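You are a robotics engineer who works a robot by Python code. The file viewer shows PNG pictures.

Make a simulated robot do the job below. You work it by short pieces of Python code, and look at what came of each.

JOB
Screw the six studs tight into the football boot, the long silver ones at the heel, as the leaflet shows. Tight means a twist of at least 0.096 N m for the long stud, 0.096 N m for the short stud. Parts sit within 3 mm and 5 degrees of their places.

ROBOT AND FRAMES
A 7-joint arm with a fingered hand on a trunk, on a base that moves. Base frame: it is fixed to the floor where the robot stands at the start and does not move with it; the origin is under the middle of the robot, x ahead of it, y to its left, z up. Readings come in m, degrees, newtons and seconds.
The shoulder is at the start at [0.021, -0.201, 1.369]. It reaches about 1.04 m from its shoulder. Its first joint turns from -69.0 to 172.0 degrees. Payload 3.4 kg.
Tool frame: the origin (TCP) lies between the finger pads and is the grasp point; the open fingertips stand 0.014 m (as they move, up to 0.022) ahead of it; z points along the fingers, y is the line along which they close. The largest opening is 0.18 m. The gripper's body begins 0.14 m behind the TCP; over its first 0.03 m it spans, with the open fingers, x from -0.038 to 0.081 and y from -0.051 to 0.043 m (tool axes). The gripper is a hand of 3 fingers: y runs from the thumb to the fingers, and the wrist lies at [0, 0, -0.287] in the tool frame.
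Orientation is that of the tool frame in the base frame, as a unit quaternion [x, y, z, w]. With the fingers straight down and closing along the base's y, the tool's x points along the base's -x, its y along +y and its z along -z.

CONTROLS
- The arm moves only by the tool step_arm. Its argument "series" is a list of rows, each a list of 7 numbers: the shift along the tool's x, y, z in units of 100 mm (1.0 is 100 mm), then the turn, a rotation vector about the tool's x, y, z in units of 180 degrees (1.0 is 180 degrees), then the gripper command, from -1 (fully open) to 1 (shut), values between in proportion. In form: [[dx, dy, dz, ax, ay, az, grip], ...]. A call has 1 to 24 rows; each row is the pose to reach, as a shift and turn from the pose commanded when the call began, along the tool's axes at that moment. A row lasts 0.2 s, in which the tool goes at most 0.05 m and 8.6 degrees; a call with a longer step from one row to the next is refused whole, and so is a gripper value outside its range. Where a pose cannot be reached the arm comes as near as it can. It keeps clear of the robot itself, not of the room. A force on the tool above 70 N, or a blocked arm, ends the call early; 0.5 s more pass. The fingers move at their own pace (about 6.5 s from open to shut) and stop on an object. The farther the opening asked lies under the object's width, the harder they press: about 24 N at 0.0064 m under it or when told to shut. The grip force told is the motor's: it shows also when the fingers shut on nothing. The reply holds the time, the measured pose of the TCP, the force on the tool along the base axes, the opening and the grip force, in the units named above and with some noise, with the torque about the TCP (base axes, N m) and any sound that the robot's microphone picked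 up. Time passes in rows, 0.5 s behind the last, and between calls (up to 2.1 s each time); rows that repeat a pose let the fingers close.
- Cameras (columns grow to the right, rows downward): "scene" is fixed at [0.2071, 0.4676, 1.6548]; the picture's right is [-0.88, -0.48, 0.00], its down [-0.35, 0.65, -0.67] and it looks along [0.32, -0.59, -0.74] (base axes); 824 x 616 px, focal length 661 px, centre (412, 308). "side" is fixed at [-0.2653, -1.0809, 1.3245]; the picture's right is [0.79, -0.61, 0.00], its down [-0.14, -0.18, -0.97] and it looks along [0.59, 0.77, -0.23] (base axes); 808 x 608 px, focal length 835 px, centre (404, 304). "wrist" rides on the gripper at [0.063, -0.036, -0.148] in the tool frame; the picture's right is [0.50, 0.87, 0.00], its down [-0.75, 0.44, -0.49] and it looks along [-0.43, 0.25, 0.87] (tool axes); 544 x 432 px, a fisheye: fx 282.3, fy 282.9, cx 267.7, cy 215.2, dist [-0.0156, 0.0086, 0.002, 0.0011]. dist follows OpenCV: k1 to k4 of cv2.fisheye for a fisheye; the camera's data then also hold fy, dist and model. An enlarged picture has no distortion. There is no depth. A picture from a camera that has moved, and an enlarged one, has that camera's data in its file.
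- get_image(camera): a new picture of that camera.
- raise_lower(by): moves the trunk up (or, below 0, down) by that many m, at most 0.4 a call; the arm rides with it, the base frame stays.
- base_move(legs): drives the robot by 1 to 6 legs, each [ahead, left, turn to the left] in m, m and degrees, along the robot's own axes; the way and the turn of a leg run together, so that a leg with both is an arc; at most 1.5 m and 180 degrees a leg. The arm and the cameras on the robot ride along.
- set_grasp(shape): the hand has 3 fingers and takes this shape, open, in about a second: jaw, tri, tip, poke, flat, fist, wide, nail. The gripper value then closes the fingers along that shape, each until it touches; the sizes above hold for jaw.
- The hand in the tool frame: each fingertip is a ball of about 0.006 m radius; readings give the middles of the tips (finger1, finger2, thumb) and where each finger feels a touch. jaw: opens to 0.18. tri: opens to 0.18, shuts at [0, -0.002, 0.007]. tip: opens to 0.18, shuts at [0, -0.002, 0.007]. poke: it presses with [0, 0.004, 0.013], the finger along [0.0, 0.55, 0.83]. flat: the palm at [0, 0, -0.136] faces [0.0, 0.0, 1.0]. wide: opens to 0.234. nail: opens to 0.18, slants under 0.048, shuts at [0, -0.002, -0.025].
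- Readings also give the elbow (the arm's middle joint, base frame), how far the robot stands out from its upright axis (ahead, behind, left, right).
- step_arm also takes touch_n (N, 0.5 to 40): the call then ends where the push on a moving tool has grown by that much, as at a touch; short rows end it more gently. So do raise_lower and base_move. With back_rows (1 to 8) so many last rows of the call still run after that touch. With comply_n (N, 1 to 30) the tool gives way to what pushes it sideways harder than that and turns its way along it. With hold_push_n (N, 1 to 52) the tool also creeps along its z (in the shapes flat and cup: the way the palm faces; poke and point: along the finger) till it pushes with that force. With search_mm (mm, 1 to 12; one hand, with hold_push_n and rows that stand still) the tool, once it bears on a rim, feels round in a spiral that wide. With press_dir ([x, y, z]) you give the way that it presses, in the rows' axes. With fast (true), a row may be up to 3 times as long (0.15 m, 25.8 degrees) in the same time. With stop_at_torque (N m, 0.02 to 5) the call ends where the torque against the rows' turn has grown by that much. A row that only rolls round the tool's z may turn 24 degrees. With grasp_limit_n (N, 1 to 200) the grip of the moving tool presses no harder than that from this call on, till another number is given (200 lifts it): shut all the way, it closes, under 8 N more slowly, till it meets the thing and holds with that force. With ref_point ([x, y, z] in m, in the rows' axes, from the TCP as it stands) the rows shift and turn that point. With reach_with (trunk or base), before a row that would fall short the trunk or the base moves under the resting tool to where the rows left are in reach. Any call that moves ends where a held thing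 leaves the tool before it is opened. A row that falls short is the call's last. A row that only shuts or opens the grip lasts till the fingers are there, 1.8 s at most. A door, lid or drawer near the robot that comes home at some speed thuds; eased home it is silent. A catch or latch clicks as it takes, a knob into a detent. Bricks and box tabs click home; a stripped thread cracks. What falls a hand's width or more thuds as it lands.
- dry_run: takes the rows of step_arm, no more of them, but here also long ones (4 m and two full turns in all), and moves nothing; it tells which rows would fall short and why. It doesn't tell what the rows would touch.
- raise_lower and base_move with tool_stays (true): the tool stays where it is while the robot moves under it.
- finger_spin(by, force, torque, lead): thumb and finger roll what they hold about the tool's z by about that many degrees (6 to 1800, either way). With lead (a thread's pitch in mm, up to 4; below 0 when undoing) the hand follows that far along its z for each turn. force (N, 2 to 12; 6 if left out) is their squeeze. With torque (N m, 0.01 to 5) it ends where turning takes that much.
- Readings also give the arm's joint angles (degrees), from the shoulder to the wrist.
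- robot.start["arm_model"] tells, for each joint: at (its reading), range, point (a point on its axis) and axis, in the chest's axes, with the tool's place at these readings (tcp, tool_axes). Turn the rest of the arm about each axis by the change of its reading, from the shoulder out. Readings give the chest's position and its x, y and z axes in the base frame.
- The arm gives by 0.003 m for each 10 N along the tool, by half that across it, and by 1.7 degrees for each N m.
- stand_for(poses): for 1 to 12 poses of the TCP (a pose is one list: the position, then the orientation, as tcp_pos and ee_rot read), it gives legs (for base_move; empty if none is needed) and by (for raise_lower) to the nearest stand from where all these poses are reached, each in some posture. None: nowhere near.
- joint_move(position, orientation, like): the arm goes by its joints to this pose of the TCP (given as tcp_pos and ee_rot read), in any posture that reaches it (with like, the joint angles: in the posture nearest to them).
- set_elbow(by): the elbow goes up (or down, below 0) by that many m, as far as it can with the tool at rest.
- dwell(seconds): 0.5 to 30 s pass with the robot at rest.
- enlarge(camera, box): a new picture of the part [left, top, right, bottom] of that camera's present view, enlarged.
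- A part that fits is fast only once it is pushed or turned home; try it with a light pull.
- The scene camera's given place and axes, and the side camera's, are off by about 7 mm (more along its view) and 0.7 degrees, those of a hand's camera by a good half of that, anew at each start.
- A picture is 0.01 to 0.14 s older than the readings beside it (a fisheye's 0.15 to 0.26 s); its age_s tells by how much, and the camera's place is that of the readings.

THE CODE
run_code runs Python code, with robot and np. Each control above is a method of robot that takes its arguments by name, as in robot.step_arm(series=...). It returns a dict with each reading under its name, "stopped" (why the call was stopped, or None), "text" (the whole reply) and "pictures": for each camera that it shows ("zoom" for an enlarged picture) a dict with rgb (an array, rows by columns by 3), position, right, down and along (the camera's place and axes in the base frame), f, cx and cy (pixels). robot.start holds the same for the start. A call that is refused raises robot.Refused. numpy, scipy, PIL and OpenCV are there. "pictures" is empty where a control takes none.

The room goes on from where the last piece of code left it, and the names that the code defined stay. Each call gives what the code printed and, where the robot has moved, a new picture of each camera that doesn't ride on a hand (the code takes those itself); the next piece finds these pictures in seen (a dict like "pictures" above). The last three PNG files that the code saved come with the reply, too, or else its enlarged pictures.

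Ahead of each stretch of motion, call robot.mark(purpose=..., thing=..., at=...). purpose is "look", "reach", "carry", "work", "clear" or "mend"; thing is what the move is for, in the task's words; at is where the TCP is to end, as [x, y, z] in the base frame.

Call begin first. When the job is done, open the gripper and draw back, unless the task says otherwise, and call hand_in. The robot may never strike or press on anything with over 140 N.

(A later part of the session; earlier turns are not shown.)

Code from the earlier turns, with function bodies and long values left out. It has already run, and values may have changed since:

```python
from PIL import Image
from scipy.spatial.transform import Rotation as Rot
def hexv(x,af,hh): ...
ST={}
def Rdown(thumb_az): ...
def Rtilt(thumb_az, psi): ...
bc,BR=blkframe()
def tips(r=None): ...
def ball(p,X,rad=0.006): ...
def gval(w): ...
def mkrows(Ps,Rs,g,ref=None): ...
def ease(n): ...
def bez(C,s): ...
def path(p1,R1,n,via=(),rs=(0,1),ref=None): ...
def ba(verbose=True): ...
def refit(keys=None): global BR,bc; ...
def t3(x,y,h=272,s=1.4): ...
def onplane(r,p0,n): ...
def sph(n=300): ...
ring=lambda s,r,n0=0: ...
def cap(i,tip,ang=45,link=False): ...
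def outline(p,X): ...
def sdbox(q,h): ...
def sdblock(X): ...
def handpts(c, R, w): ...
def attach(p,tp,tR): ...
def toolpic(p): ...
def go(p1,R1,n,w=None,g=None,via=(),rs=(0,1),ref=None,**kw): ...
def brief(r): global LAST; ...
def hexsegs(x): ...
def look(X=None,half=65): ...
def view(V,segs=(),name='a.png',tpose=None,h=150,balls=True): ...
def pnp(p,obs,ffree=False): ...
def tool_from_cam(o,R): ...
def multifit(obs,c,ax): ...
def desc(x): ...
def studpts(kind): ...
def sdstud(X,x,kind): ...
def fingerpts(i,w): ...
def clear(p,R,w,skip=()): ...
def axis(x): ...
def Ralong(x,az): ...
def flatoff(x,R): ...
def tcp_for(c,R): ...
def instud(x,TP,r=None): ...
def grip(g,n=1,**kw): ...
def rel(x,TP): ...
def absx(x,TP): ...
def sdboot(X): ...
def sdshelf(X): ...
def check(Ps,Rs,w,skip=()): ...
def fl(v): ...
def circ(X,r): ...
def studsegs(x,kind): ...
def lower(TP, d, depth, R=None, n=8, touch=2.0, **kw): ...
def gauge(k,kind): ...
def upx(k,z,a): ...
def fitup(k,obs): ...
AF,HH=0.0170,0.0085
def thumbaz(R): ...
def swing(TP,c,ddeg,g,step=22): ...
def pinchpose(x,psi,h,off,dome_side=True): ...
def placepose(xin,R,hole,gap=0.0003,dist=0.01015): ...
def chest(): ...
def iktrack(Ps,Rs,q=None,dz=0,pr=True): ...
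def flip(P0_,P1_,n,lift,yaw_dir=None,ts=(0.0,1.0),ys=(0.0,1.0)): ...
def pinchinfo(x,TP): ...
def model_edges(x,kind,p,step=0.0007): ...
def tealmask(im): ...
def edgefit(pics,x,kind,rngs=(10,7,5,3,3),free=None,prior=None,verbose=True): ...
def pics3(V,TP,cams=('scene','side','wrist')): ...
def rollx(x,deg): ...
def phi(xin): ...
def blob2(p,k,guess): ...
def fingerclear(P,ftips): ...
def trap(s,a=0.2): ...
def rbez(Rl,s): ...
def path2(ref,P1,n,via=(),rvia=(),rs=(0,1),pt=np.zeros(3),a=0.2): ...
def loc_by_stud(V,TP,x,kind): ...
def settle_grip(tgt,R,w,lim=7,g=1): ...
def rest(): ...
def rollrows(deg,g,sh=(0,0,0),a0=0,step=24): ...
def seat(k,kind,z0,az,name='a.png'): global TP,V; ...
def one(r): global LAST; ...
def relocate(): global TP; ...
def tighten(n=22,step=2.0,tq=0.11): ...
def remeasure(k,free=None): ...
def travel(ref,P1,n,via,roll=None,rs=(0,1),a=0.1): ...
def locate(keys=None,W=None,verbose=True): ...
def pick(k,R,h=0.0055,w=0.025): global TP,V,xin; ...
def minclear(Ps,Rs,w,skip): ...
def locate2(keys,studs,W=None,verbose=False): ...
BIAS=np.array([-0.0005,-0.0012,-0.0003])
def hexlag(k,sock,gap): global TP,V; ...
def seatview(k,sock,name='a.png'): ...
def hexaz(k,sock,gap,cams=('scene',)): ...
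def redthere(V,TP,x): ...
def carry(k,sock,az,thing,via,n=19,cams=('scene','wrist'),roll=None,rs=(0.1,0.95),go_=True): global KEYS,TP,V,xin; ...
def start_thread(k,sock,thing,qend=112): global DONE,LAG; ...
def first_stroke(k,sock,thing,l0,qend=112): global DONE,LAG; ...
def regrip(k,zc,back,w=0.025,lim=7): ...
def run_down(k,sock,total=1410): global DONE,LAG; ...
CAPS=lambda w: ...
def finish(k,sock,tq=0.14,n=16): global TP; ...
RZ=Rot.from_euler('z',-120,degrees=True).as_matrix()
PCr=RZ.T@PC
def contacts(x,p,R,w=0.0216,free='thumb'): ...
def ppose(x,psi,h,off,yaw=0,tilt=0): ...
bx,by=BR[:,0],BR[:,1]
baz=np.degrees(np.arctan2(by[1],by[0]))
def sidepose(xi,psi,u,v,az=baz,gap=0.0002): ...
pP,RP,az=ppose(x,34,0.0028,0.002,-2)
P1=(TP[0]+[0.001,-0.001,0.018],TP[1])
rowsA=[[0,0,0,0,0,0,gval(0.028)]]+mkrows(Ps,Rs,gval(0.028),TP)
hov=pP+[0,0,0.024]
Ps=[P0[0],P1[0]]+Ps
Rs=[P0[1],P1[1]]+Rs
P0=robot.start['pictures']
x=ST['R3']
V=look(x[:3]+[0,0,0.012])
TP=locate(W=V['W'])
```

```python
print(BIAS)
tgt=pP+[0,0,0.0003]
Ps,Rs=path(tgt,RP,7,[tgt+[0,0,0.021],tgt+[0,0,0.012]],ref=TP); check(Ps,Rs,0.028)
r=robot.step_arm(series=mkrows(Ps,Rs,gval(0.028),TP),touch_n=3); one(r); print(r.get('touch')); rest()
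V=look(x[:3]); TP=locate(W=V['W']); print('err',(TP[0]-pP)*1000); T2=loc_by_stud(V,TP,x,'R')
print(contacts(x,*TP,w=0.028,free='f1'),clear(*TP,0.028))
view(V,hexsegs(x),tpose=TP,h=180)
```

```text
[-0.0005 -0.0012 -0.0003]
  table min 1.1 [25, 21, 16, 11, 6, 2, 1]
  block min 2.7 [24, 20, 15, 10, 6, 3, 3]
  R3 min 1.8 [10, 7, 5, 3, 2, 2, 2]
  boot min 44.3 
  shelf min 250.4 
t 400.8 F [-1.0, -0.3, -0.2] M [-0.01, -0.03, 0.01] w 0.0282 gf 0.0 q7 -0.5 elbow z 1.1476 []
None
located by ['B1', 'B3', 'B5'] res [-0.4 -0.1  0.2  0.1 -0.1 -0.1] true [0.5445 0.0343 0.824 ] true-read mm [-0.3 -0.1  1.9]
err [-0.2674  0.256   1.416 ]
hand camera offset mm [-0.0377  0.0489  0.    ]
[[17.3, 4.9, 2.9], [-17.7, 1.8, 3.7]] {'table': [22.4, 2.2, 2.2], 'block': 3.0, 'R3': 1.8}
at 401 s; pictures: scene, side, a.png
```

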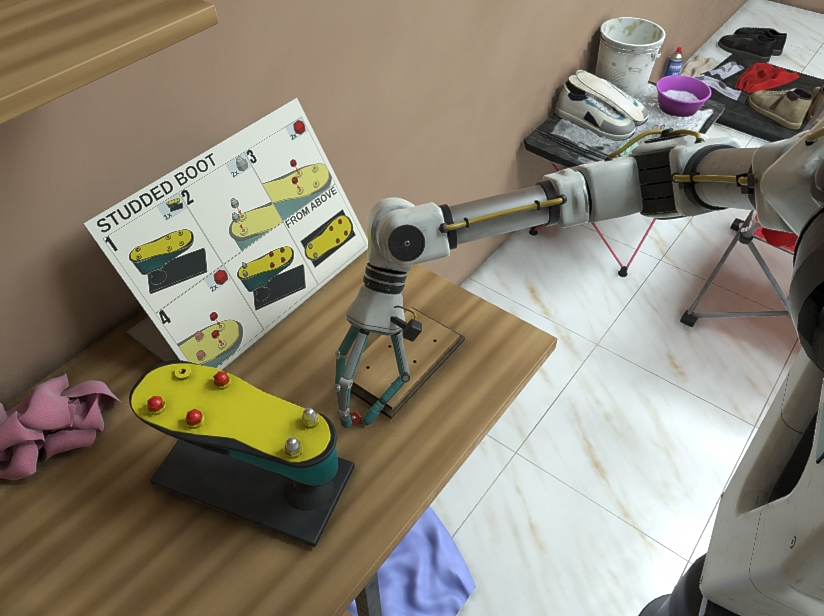

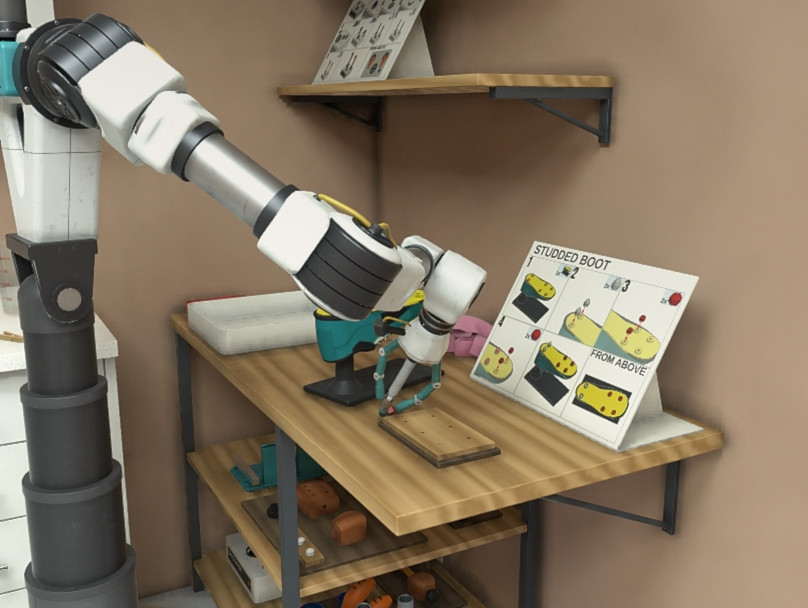

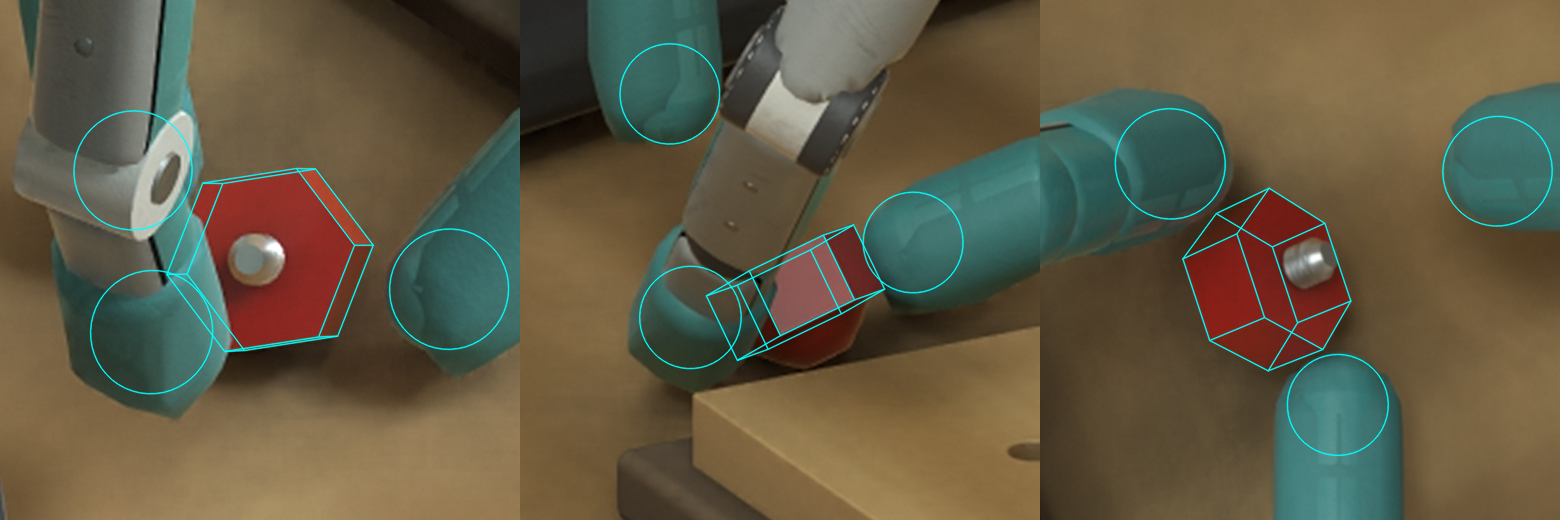

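```python
tgt=TP[0]+[0.0003,-0.0007,-0.0012]
print(contacts(x,tgt,TP[1],free='f1'),clear(tgt,TP[1],0.028))
settle_grip(tgt,TP[1],0.028,lim=4.5,g=gval(0.016)); rest()
V=look(x[:3]); TP=locate(W=V['W']); print('err',(TP[0]-tgt)*1000)
y=edgefit(pics3(V,TP),x,'R',rngs=(12,8,6,4,3)); desc(y); xin=rel(y,TP); print('in hand',xin[:3],RZ@axis(xin)); print(contacts(y,*TP,free='f1'))
view(V,hexsegs(y),tpose=TP,h=180)
```

```text
[[14.8, 4.6, 2.3], [-14.7, 2.0, 3.0]] {'table': [21.2, 1.0, 1.0], 'block': 2.0, 'R3': 1.8}
clock: 402.2
tcp_pos: [0.5449, 0.0335, 0.822]
ee_rot: [0.443, 0.847, 0.249, -0.157]
ft_force: [-0.2, 1.0, 0.5]
moment: [0.04, 0.0, 0.03]
grip_width: 0.0189
grasp_force: 4.4
fingertips: [[0.0065, 0.0041, 0.0051], [-0.0122, 0.0095, 0.007], [0.0002, -0.0144, 0.0075]]
touch: [[0.0027, 0.0024, 0.0069], [-0.0109, 0.0057, 0.0078], [-0.0012, -0.0107, 0.0069]]
joint angles: [36.0, 47.2, -57.2, 98.0, 84.2, -64.7, -0.6]
elbow: [0.2396, -0.2947, 1.1476]
joints allow a turn about the tool's z of: [170.0, -170.0]
--
located by ['B1', 'B3', 'B5'] res [-0.2 -0.2  0.  -0.1  0.   0.1] true [0.5447 0.0336 0.8219] true-read mm [-0.2  0.1 -0.1]
err [-0.0941  0.0489 -0.89  ]
edge pts [93, 117, 145] median res 0.46
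base [0.5445 0.036  0.8147] axis [ 0.1915 -0.5266 -0.8283] tilt 145.9 az -70.0 vertex z [ 3.7  5.4  1.6 -3.7 -5.4 -1.6] vaz 42.5
in hand [-0.0018 -0.0011  0.0073] [0.1461 0.913  0.3808]
[[13.8, 7.9, 2.7], [-15.5, 3.6, 2.8]]
at 402 s; pictures: scene, side, a.png
```

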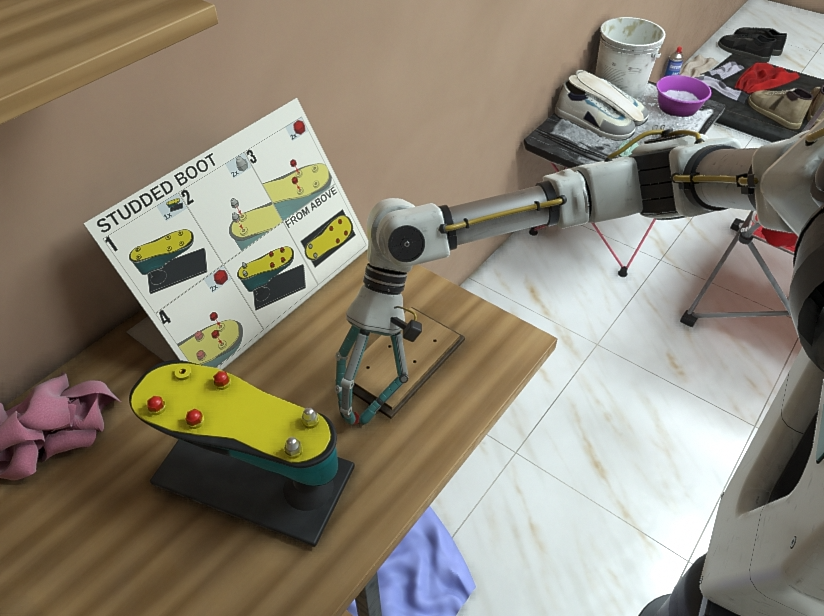

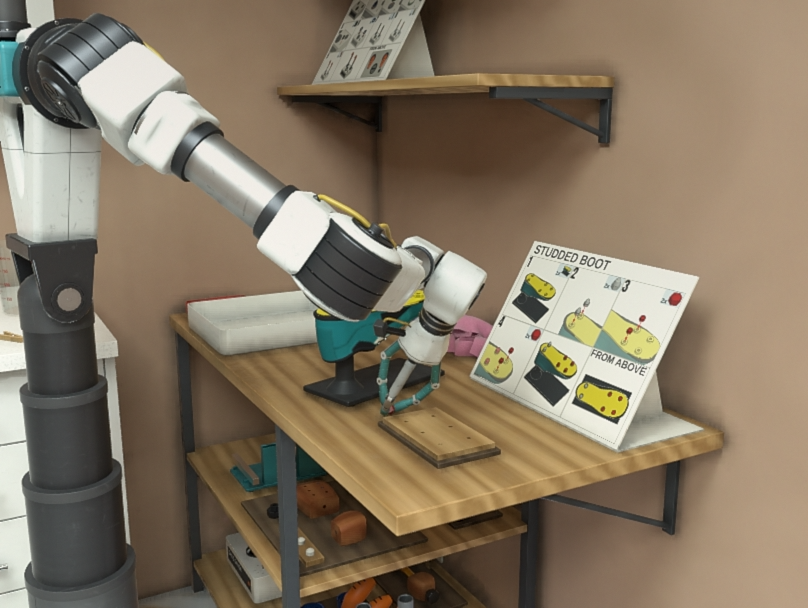

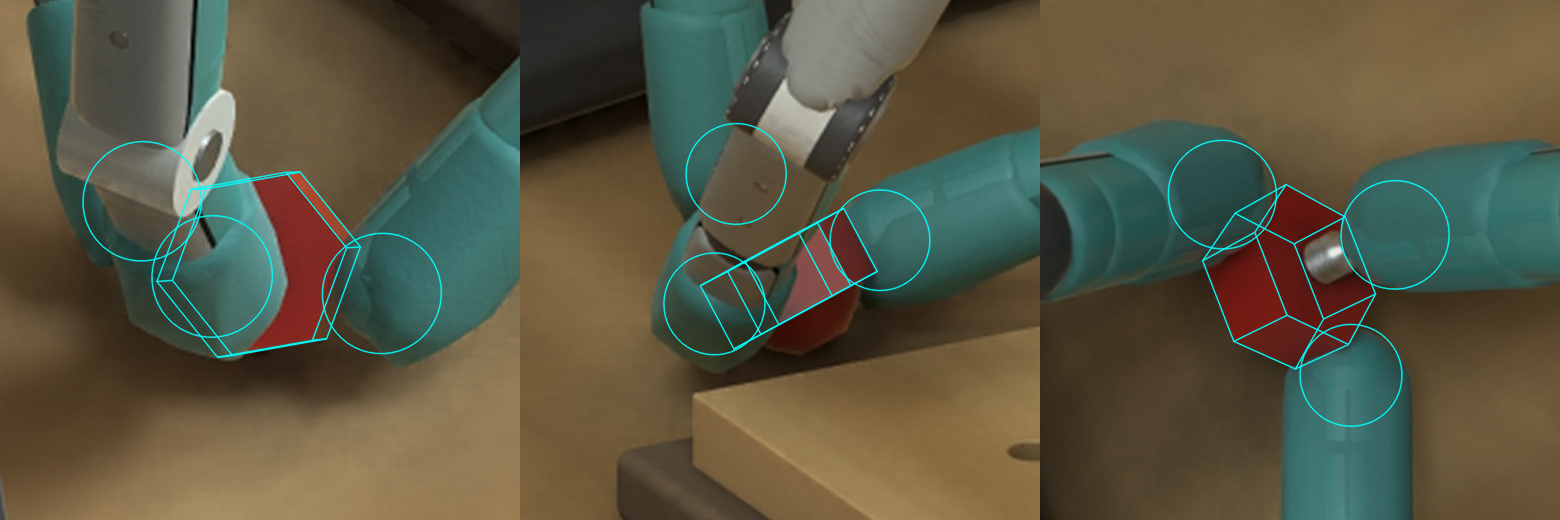

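```python
def flatn(x,d):
    Rs=Rot.from_rotvec(x[3:6]).as_matrix(); N=[Rs@np.array([np.cos(t),np.sin(t),0]) for t in np.radians(30+60*np.arange(6))]
    return max(N,key=lambda n:n@d)
nV=RZ.T@np.array([1.,0,0])     # pinch axis in the real tool frame
def vangles(R):
    Rv=R@RZ.T; n=Rv[:,0]; f=np.cross(n,[0,0,1.]); f*=np.sign(f@-Rv[:,1]); az=np.degrees(np.arctan2(f[1],f[0]))
    e=Rot.from_matrix(Rdown(az).T@Rv).as_euler('YXZ',degrees=True); return dict(az=round(az,1),tilt=round(e[0],1),psi=round(e[1],1))
def laypose(xin,tilt,u,v,az,gap=0.0001):
    a=axis(xin); n=flatn(xin,nV); A=np.array([a,n,np.cross(a,n)]).T
    f=np.array([np.cos(np.radians(az)),np.sin(np.radians(az)),0]); t=np.radians(tilt); aw=-f*np.sin(t)+[0,0,np.cos(t)]; nw=Rdown(az)[:,0]
    R=np.array([aw,nw,np.cross(aw,nw)]).T@A.T; xs=absx(xin,(np.zeros(3),R)); low=np.vstack(hexv(xs,AF,HH))[:,2].min()
    p=bc+bx*u+by*v-xs[:3]; p[2]=bc[2]+gap-low; return p,R
print(vangles(TP[1]))
for tl in (90,93,96):
  for v in (0.081,0.083):
    p,R=laypose(xin,tl,-0.022,v,baz+3)
    print(tl,v,vangles(R),[round(float(sdblock(fingerpts(i,w)@R.T+p).min()),1) for i,w in ((0,0.003),(0,0.010),(0,0.016),(0,0.025),(1,0.0216),(2,0.0216))],contacts(absx(xin,(p,R)),p,R,w=0.0245,free='f1'))
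```

```text
{'az': np.float64(94.7), 'tilt': np.float64(0.1), 'psi': np.float64(34.2)}
90 0.081 {'az': np.float64(75.8), 'tilt': np.float64(-0.0), 'psi': np.float64(-22.6)} [-1.5, 0.0, 1.7, 2.4, 3.8, 3.9] [[15.0, 8.8, 3.0], [-16.8, 4.1, 3.0]]
90 0.083 {'az': np.float64(75.8), 'tilt': np.float64(-0.0), 'psi': np.float64(-22.6)} [-0.1, 1.7, 3.5, 2.6, 3.8, 3.9] [[15.0, 8.8, 3.0], [-16.8, 4.1, 3.0]]
93 0.081 {'az': np.float64(75.8), 'tilt': np.float64(-0.5), 'psi': np.float64(-19.7)} [-0.7, 1.0, 2.6, 3.7, 3.8, 4.1] [[15.0, 8.8, 3.0], [-16.8, 4.1, 3.0]]
93 0.083 {'az': np.float64(75.8), 'tilt': np.float64(-0.5), 'psi': np.float64(-19.7)} [0.6, 2.5, 4.3, 4.1, 3.8, 4.1] [[15.0, 8.8, 3.0], [-16.8, 4.1, 3.0]]
96 0.081 {'az': np.float64(75.8), 'tilt': np.float64(-0.9), 'psi': np.float64(-16.7)} [-0.1, 1.8, 3.6, 5.1, 3.8, 4.3] [[15.0, 8.8, 3.0], [-16.8, 4.1, 3.0]]
96 0.083 {'az': np.float64(75.8), 'tilt': np.float64(-0.9), 'psi': np.float64(-16.7)} [1.4, 3.4, 5.2, 5.6, 3.8, 4.3] [[15.0, 8.8, 3.0], [-16.8, 4.1, 3.0]]
at 402 s; pictures: none, as the robot has not moved
```

```python
pL,RL=laypose(xin,94,-0.022,0.0815,baz+4); hv=pL+[0,0,0.005]
c0=TP[0]+TP[1]@PCr; c1=hv+RL@PCr
Ps,Rs=path2(TP,(hv,RL),15,via=[c0+[0,0,0.045],c1+[0,0,0.022]],rs=(0.15,0.97),pt=PCr,a=0.2)
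check(Ps,Rs,0.02,['R3']); iktrack(Ps[2::3],Rs[2::3])
rows=mkrows(Ps,Rs,gval(0.016),TP); d=robot.dry_run(series=rows)['text']; print(d); assert d.startswith('every row')
robot.mark(purpose='carry',thing='last short red stud (turn it over on the block)',at=fl(pL))
r=robot.step_arm(series=rows); one(r); print(r.get('touch')); rest()
V=look(); TP=locate(W=V['W']); print('err',(TP[0]-hv)*1000)
y=edgefit(pics3(V,TP),absx(xin,TP),'R',rngs=(12,8,6,4,3)); desc(y); xin=rel(y,TP); print('in hand',xin[:3],RZ@axis(xin))
view(V,hexsegs(y)+[np.array([bc+by*0.0892+bx*u for u in (-0.05,0.02)])],tpose=TP,h=180,balls=False)
```

```text
max step 5.7 0.008
  table min 4.0 [4, 12, 20, 26, 31, 35, 38, 39, 40, 40, 36, 31, 25, 21, 19]
  block min 5.4 [5, 11, 18, 24, 26, 26, 26, 24, 22, 22, 20, 17, 12, 8, 8]
  boot min 7.4 [49, 50, 52, 53, 54, 55, 53, 51, 49, 48, 47, 35, 19, 10, 7]
  shelf min 193.6 
[ 37.  49. -56. 100.  85. -66.   0.] 0.0 elb [ 0.24 -0.3   1.16] wr [ 0.56 -0.13  1.08] d 0.578
[ 40.  49. -60. 107.  72. -74.  18.] 0.0 elb [ 0.25 -0.3   1.17] wr [ 0.55 -0.08  1.12] d 0.544
[ 44.  44. -66. 110.  61. -87.  34.] 0.0 elb [ 0.28 -0.28  1.16] wr [ 0.54 -0.02  1.14] d 0.529
[  47.   37.  -73.  106.   54. -101.   45.] 0.0 elb [ 0.31 -0.24  1.15] wr [0.55 0.04 1.13] d 0.544
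[  48.   33.  -76.  102.   51. -105.   48.] 0.0 elb [ 0.32 -0.21  1.15] wr [0.55 0.07 1.11] d 0.561
every row is in reach
fingertips at the last pose, as now bent (base frame): [[0.532, -0.009, 0.832], [0.543, -0.026, 0.835], [0.516, -0.021, 0.836]]
t 405.6 F [-0.6, -0.1, -0.9] M [-0.03, -0.02, 0.01] w 0.0193 gf 4.2 q7 49.6 elbow z 1.1509 []
[None, [-0.0116, 0.0052, 0.0081], [-0.002, -0.0116, 0.0065]]
located by ['B1', 'B2', 'B4', 'B5'] res [ 1.4 -0.   0.1  0.2 -0.2 -0.5 -0.9  0.4] true [ 0.5313 -0.0157  0.8399] true-read mm [-0.1 -0.8  1.4]
err [ 0.529  -0.2808 -0.7551]
edge pts [166, 114, 155] median res 0.45
base [ 0.5298 -0.0205  0.8342] axis [-0.145  -0.9855 -0.0877] tilt 95.0 az -98.4 vertex z [ 5.3  9.8  4.5 -5.3 -9.8 -4.5] vaz 48.4
in hand [-0.0023 -0.0016  0.0071] [0.0869 0.9096 0.4064]
at 406 s; pictures: scene, side, a.png
```

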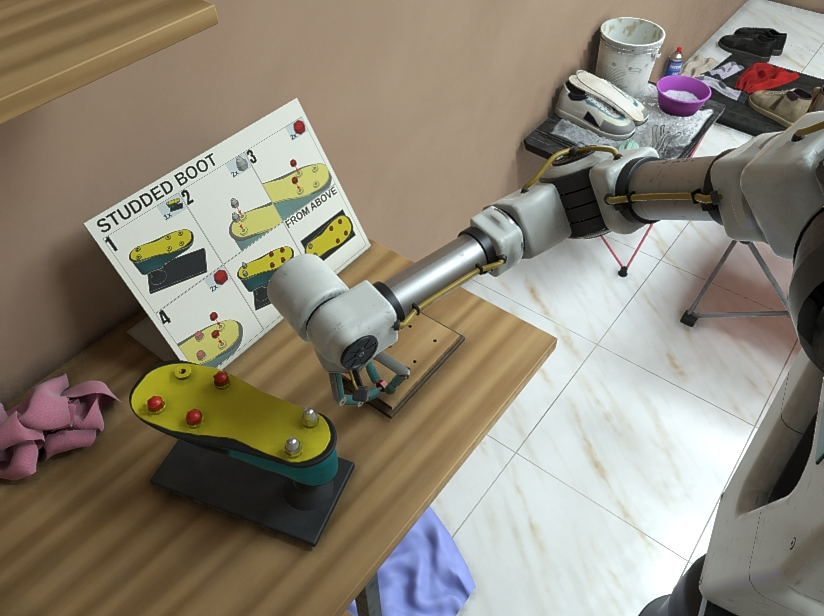

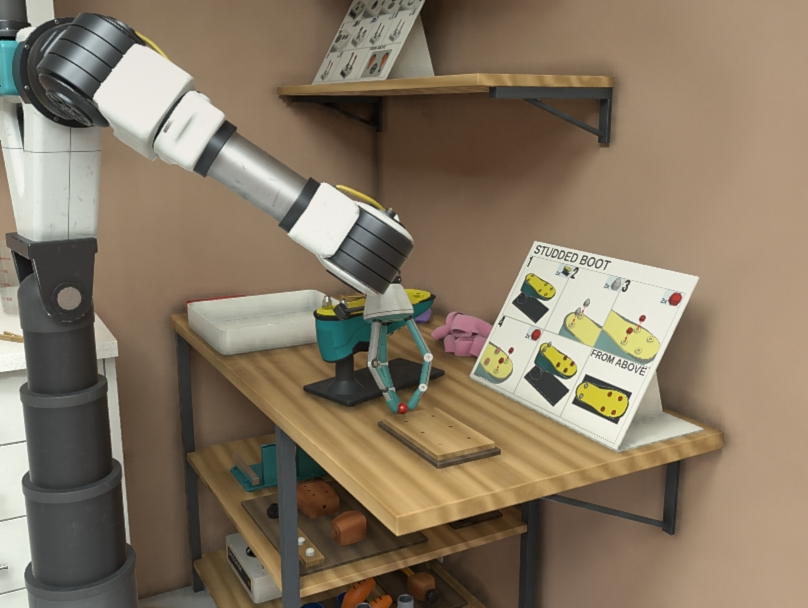

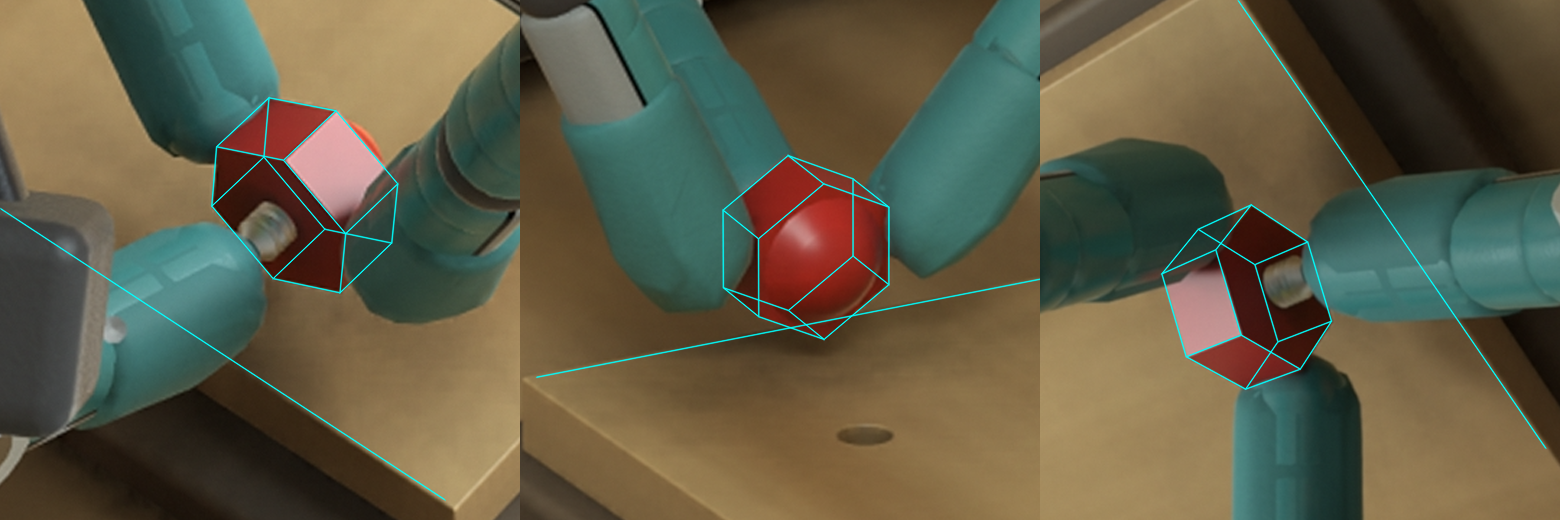

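```python
low=np.vstack(hexv(y,AF,HH))[:,2].min()-bc[2]; print('low',low*1000,'v',(y[:3]-bc)@by*1000)
tgt=TP[0]-[0,0,low-0.0001]
Ps,Rs=path(tgt,TP[1],4,ref=TP); check(Ps,Rs,0.025,['R3']); m=minclear(Ps,Rs,0.025,['R3']); assert m['boot']>4
r=robot.step_arm(series=mkrows(Ps,Rs,gval(0.016),TP),touch_n=3); one(r); print(r.get('touch'),r['fingertips']); rest()
V=look(); TP=locate(W=V['W']); print('err',(TP[0]-tgt)*1000)
y=edgefit(pics3(V,TP),absx(xin,TP),'R',rngs=(10,8,6,4,3)); desc(y); xin=rel(y,TP); print('in hand',xin[:3],RZ@axis(xin))
print('low',(np.vstack(hexv(y,AF,HH))[:,2].min()-bc[2])*1000, contacts(y,*TP,w=0.0245,free='f1'),vangles(TP[1]))
view(V,hexsegs(y),tpose=TP,h=180,balls=False)
```

```text
low 4.68754702394647 v 80.69648901633924
  table min 13.1 [17, 15, 14, 13]
  block min 3.8 [8, 6, 4, 4]
  boot min 4.0 [5, 5, 4, 4]
  shelf min 220.8 
t 406.8 F [-0.2, -0.2, 0.4] M [0.03, 0.01, -0.01] w 0.0194 gf 4.6 q7 49.5 elbow z 1.1498 []
[[0.0019, 0.0022, 0.006], [-0.0104, 0.0048, 0.0082], [-0.002, -0.0116, 0.0073]] [[0.007, 0.0038, 0.0046], [-0.0131, 0.0089, 0.0064], [0.0002, -0.0144, 0.0075]]
located by ['B1', 'B2', 'B4', 'B5'] res [ 0.1  0.3 -0.1 -0.  -0.2 -0.3  0.2  0.1] true [ 0.5308 -0.0152  0.8363] true-read mm [ 0.5 -0.2  0.9]
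err [-0.4841  0.4814  0.9701]
edge pts [164, 113, 147] median res 0.65
base [ 0.5294 -0.0198  0.8303] axis [-0.1192 -0.9885 -0.0928] tilt 95.3 az -96.9 vertex z [ 5.2  9.8  4.5 -5.2 -9.8 -4.5] vaz 49.7
in hand [-0.0021 -0.0015  0.0073] [0.1118 0.9058 0.4086]
low 0.7195094390739509 [[15.7, 7.8, 2.4], [-16.2, 4.2, 3.7]] {'az': np.float64(76.7), 'tilt': np.float64(-0.5), 'psi': np.float64(-19.0)}
at 407 s; pictures: scene, side, a.png
```

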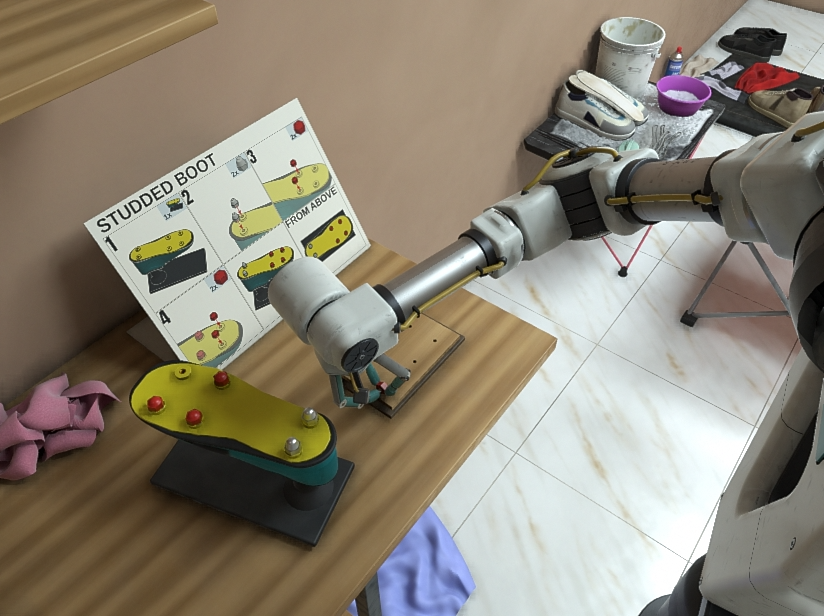

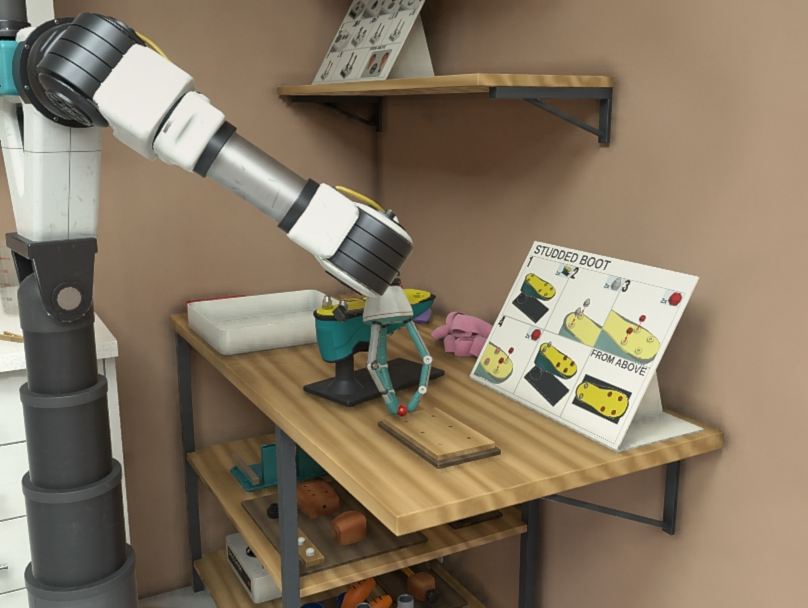

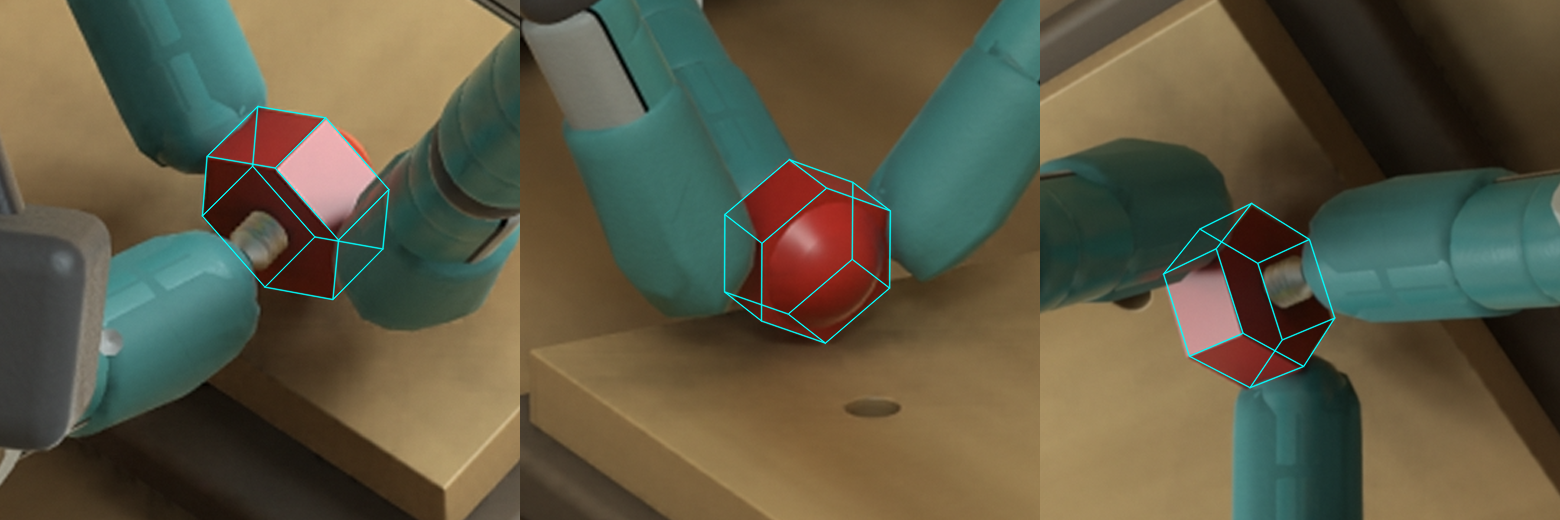

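```python
sh=fl(TP[1].T@np.array([0,0,-0.0006])*10)
robot.mark(purpose='clear',thing='last short red stud (on its side, for a new grip)',at=fl(TP[0]))
r=robot.step_arm(series=[sh+[0,0,0,gval(0.016)],sh+[0,0,0,gval(0.0245)]]); one(r); print(r.get('touch'),r['fingertips']); rest()
V=look(); TP=locate(W=V['W'])
y=edgefit(pics3(V,TP),y,'R',rngs=(20,14,10,8,6,4,3)); desc(y)
print('low',(np.vstack(hexv(y,AF,HH))[:,2].min()-bc[2])*1000, contacts(y,*TP,w=0.0245,free='f1'),vangles(TP[1]))
view(V,hexsegs(y),tpose=TP,h=180,balls=False)
```

```text
t 408.2 F [0.3, 0.0, -1.0] M [0.02, 0.0, -0.02] w 0.0236 gf 0.2 q7 49.4 elbow z 1.1476 []
None [[0.0154, 0.0092, 0.0063], [-0.0156, 0.0089, 0.0069], [-0.0001, -0.0184, 0.0073]]
located by ['B1', 'B2', 'B4', 'B5'] res [ 0.2  0.3 -0.3 -0.  -0.2 -0.3  0.2  0.1] true [ 0.5309 -0.0157  0.8359] true-read mm [ 0.4 -0.4  0.7]
edge pts [208, 131, 208] median res 0.45
base [ 0.5288 -0.0199  0.8288] axis [-0.0937 -0.9956  0.0011] tilt 89.9 az -95.4 vertex z [ 5.6  9.8  4.2 -5.6 -9.8 -4.2] vaz 54.7
low 0.024044015561441867 [[16.3, 8.8, 2.0], [-15.4, 4.4, 5.0]] {'az': np.float64(76.7), 'tilt': np.float64(-0.5), 'psi': np.float64(-19.0)}
at 408 s; pictures: scene, side, a.png
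```

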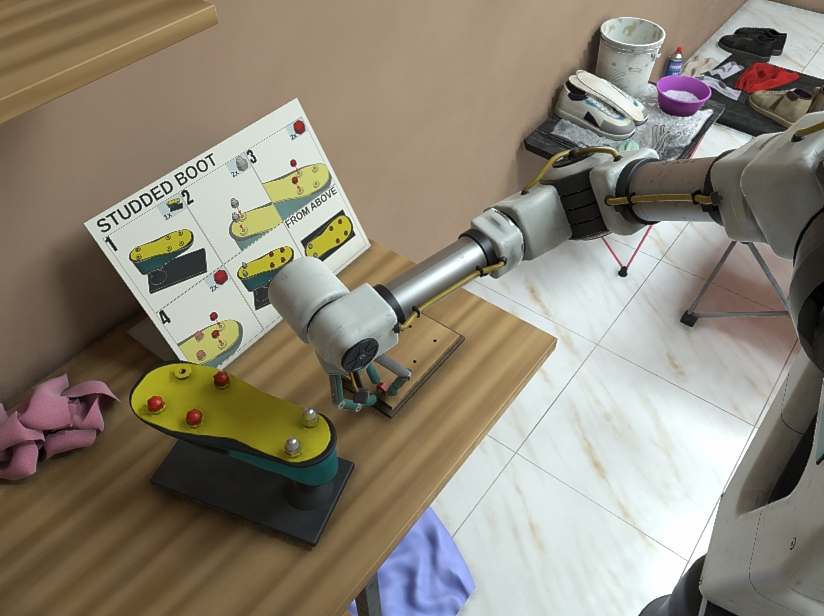

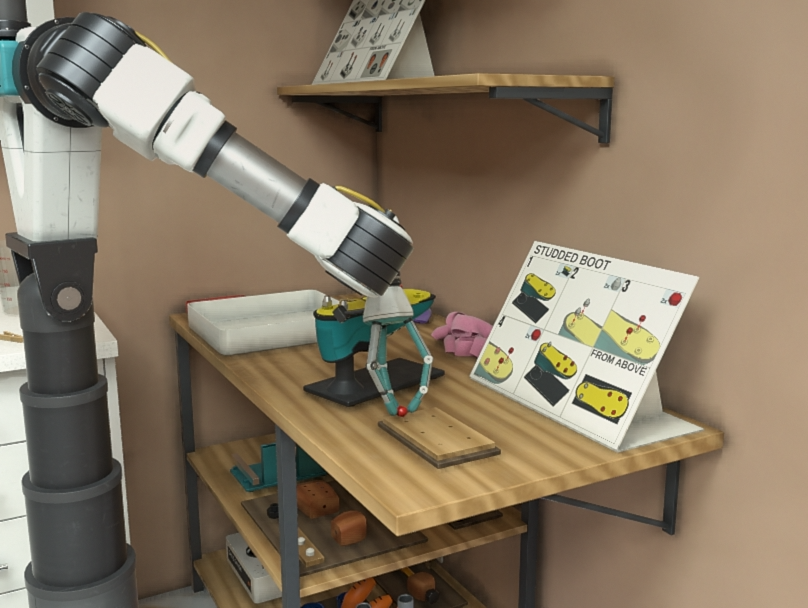

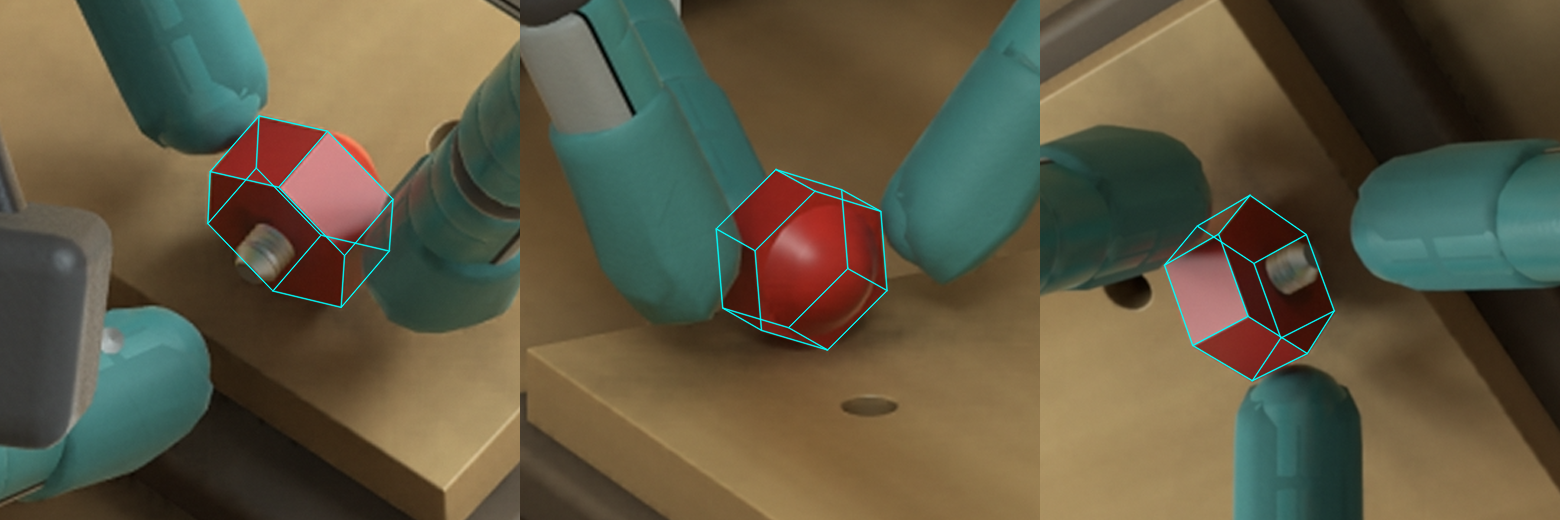

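```python
ST['R3']=y; x=y
a=axis(x); faz=np.degrees(np.arctan2(-a[1],-a[0])); R2_=Rtilt(faz,56)@RZ
PCo=RZ.T@np.array([0,0.0090,0.007])
c0=TP[0]+TP[1]@PCo; nn=Rdown(faz)[:,0]
c1=x[:3]+a*0.005; c1=c1+nn*((c0-c1)@nn); c1[2]=bc[2]+0.0118
print('c0',c0,'c1',c1); p2=c1-R2_@PCo
print(contacts(x,p2,R2_,free='f1'),clear(p2,R2_,0.024))
comp=np.array([0.0008,-0.0003,-0.0003])
Ps,Rs=path2(TP,(p2+comp,R2_),16,via=[(c0+c1+comp)/2+[0,0,0.0006]],pt=PCo,a=0.25)
check(Ps,Rs,0.024); iktrack(Ps[3::4],Rs[3::4])
rows=mkrows(Ps,Rs,gval(0.0245),TP); d=robot.dry_run(series=rows)['text']; print(d); assert d.startswith('every row')
assert min(clear(p,R,0.024)['block'] for p,R in zip(Ps,Rs))>0.5
robot.mark(purpose='reach',thing='last short red stud (second grip to stand it up)',at=fl(p2))
r=robot.step_arm(series=rows,touch_n=4); one(r); print(r.get('touch')); rest()
V=look(x[:3]+a*0.004); TP=locate(W=V['W']); print('err',(TP[0]-p2)*1000)
y=edgefit(pics3(V,TP),x,'R',rngs=(20,14,10,8,6,4,3)); desc(y)
print('low',(np.vstack(hexv(y,AF,HH))[:,2].min()-bc[2])*1000, contacts(y,*TP,free='f1'),vangles(TP[1]),clear(*TP,0.024))
view(V,hexsegs(y),tpose=TP,h=180,balls=True)
```

```text
c0 [ 0.5284 -0.0262  0.8322] c1 [ 0.5285 -0.0249  0.8308]
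[[15.2, 4.8, 1.1], [-14.4, 4.8, 3.6]] {'table': [46.2, 20.4, 20.4], 'block': 2.5, 'R3': 0.7}
max step 6.3 0.001
  table min 14.2 [14, 15, 17, 19, 22, 22, 21, 21, 21, 21, 21, 21, 21, 20, 20, 20]
  block min 2.2 [4, 4, 4, 4, 4, 4, 3, 3, 3, 3, 3, 3, 3, 2, 2, 2]
  R3 min 0.0 [0, 0, 0, 0, 0, 0, 0, 0, 0, 0, 0, 0, 0, 0, 0, 0]
  boot min 6.9 [7, 14, 27, 44, 61, 70, 78, 88, 94, 99, 104, 109, 112, 113, 114, 115]
  shelf min 212.7 
[ 46.  41. -72. 107.  55. -94.  44.] 0.0 elb [ 0.29 -0.25  1.16] wr [0.54 0.01 1.12] d 0.539
[ 37.  54. -61. 110.  69. -69.  27.] 0.0 elb [ 0.23 -0.32  1.18] wr [ 0.52 -0.11  1.11] d 0.532
[ 25.  57. -46.  99.  98. -57.  -6.] 0.001 elb [ 0.18 -0.34  1.17] wr [ 0.51 -0.22  1.05] d 0.581
[ 20.  53. -38.  88. 113. -62. -25.] 0.0 elb [ 0.17 -0.32  1.15] wr [ 0.51 -0.26  1.  ] d 0.622
every row is in reach
fingertips at the last pose, as now bent (base frame): [[0.531, -0.01, 0.851], [0.544, -0.026, 0.829], [0.513, -0.023, 0.829]]
t 412.0 F [0.4, 0.5, 0.5] M [0.01, 0.03, -0.01] w 0.0245 gf 0.0 q7 -25.5 elbow z 1.1592 []
None
located by ['B2', 'B4', 'B5', 'B6'] res [-0.6  1.3  1.3  0.2 -0.6 -0.4  0.3 -0.6] true [ 0.5286 -0.0255  0.8408] true-read mm [ 0.4 -0.2  0.8]
err [ 0.1845  0.1222 -1.3509]
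edge pts [169, 86, 181] median res 0.59
base [ 0.5282 -0.0198  0.8288] axis [-0.0818 -0.9966 -0.0011] tilt 90.1 az -94.7 vertex z [ 6.2  9.7  3.5 -6.2 -9.7 -3.5] vaz 55.3
low 0.07658249100850334 [[15.7, 4.8, -1.4], [-13.5, 4.4, 3.2]] {'az': np.float64(84.6), 'tilt': np.float64(-0.1), 'psi': np.float64(56.1)} {'table': [44.8, 19.1, 19.1], 'block': 1.1, 'R3': 0.7}
at 412 s; pictures: scene, side, a.png
```

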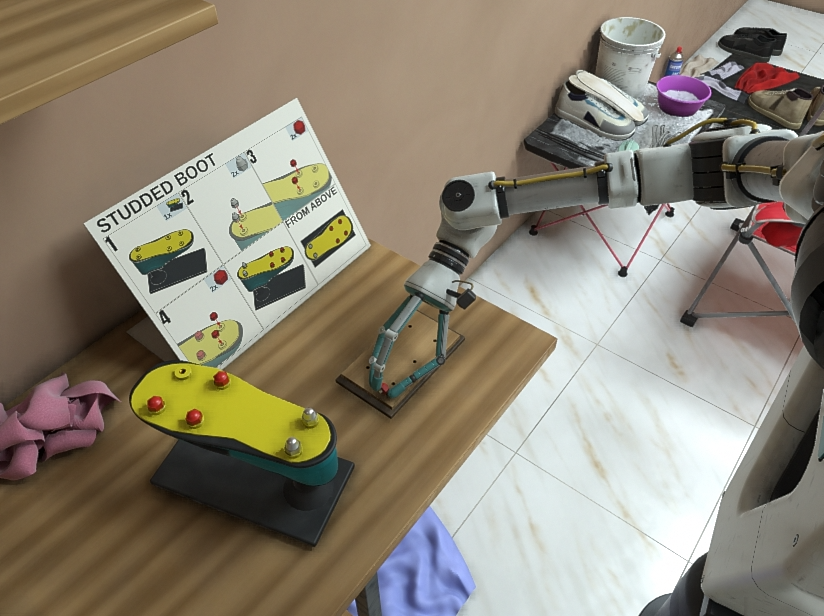

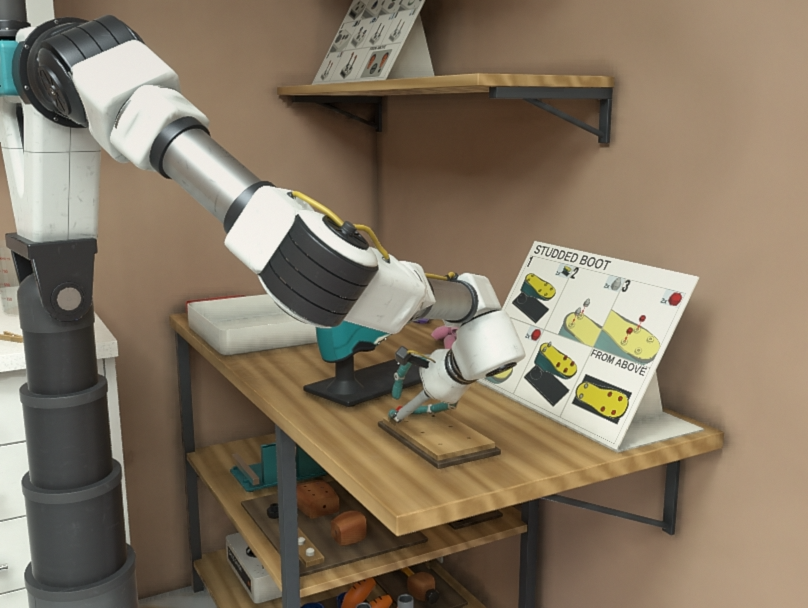

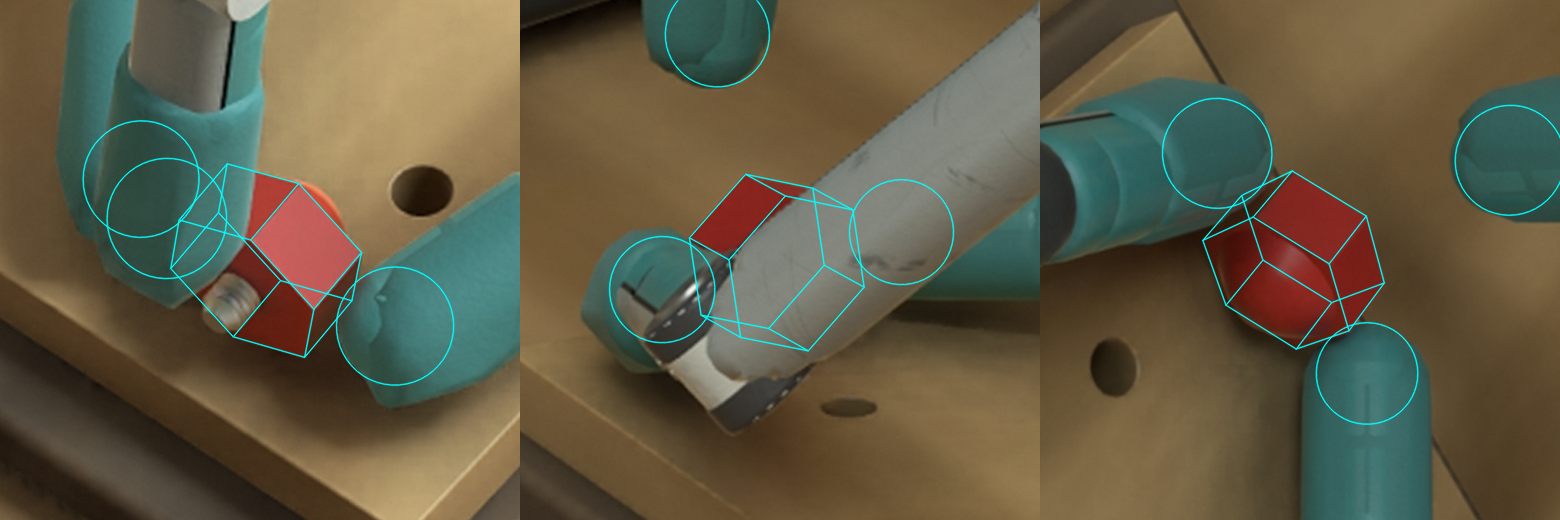

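```python
ST['R3']=y; x=y
r=robot.step_arm(series=[[0,0,0,0,0,0,gval(0.016)]],grasp_limit_n=4.5); one(r); print(r.get('touch'),r['fingertips']); rest()
V=look(x[:3]+a*0.004); TP=locate(W=V['W'])
y=edgefit(pics3(V,TP),x,'R',rngs=(20,14,10,8,6,4,3)); desc(y); xin=rel(y,TP); print('in hand',RZ@xin[:3],RZ@axis(xin))
print('low',(np.vstack(hexv(y,AF,HH))[:,2].min()-bc[2])*1000, contacts(y,*TP,free='f1'),vangles(TP[1]))
view(V,hexsegs(y),tpose=TP,h=180,balls=False)
```

```text
t 412.9 F [-0.9, -0.1, 0.9] M [0.0, -0.02, -0.01] w 0.0192 gf 4.8 q7 -25.4 elbow z 1.1592 []
[None, [-0.0114, 0.0065, 0.0074], [-0.0015, -0.0115, 0.0074]] [[0.0081, 0.0059, 0.0054], [-0.0128, 0.0088, 0.0076], [0.0007, -0.0155, 0.007]]
located by ['B2', 'B4', 'B5', 'B6'] res [-0.1  0.1  0.2 -0.1 -0.3  0.1  0.2 -0.2] true [ 0.5284 -0.0251  0.8406] true-read mm [-0.3  0.4  0.3]
edge pts [115, 81, 151] median res 0.87
base [ 0.5289 -0.0191  0.8312] axis [-0.0535 -0.9978 -0.0401] tilt 92.3 az -93.1 vertex z [ 6.8  9.5  2.8 -6.8 -9.5 -2.8] vaz 54.7
in hand [-0.0001  0.0045  0.0103] [ 0.0415  0.5891 -0.807 ]
low 2.314394699918343 [[14.0, 5.6, -4.7], [-14.8, 4.4, 2.2]] {'az': np.float64(84.6), 'tilt': np.float64(-0.1), 'psi': np.float64(56.2)}
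at 413 s; pictures: scene, side, a.png
```

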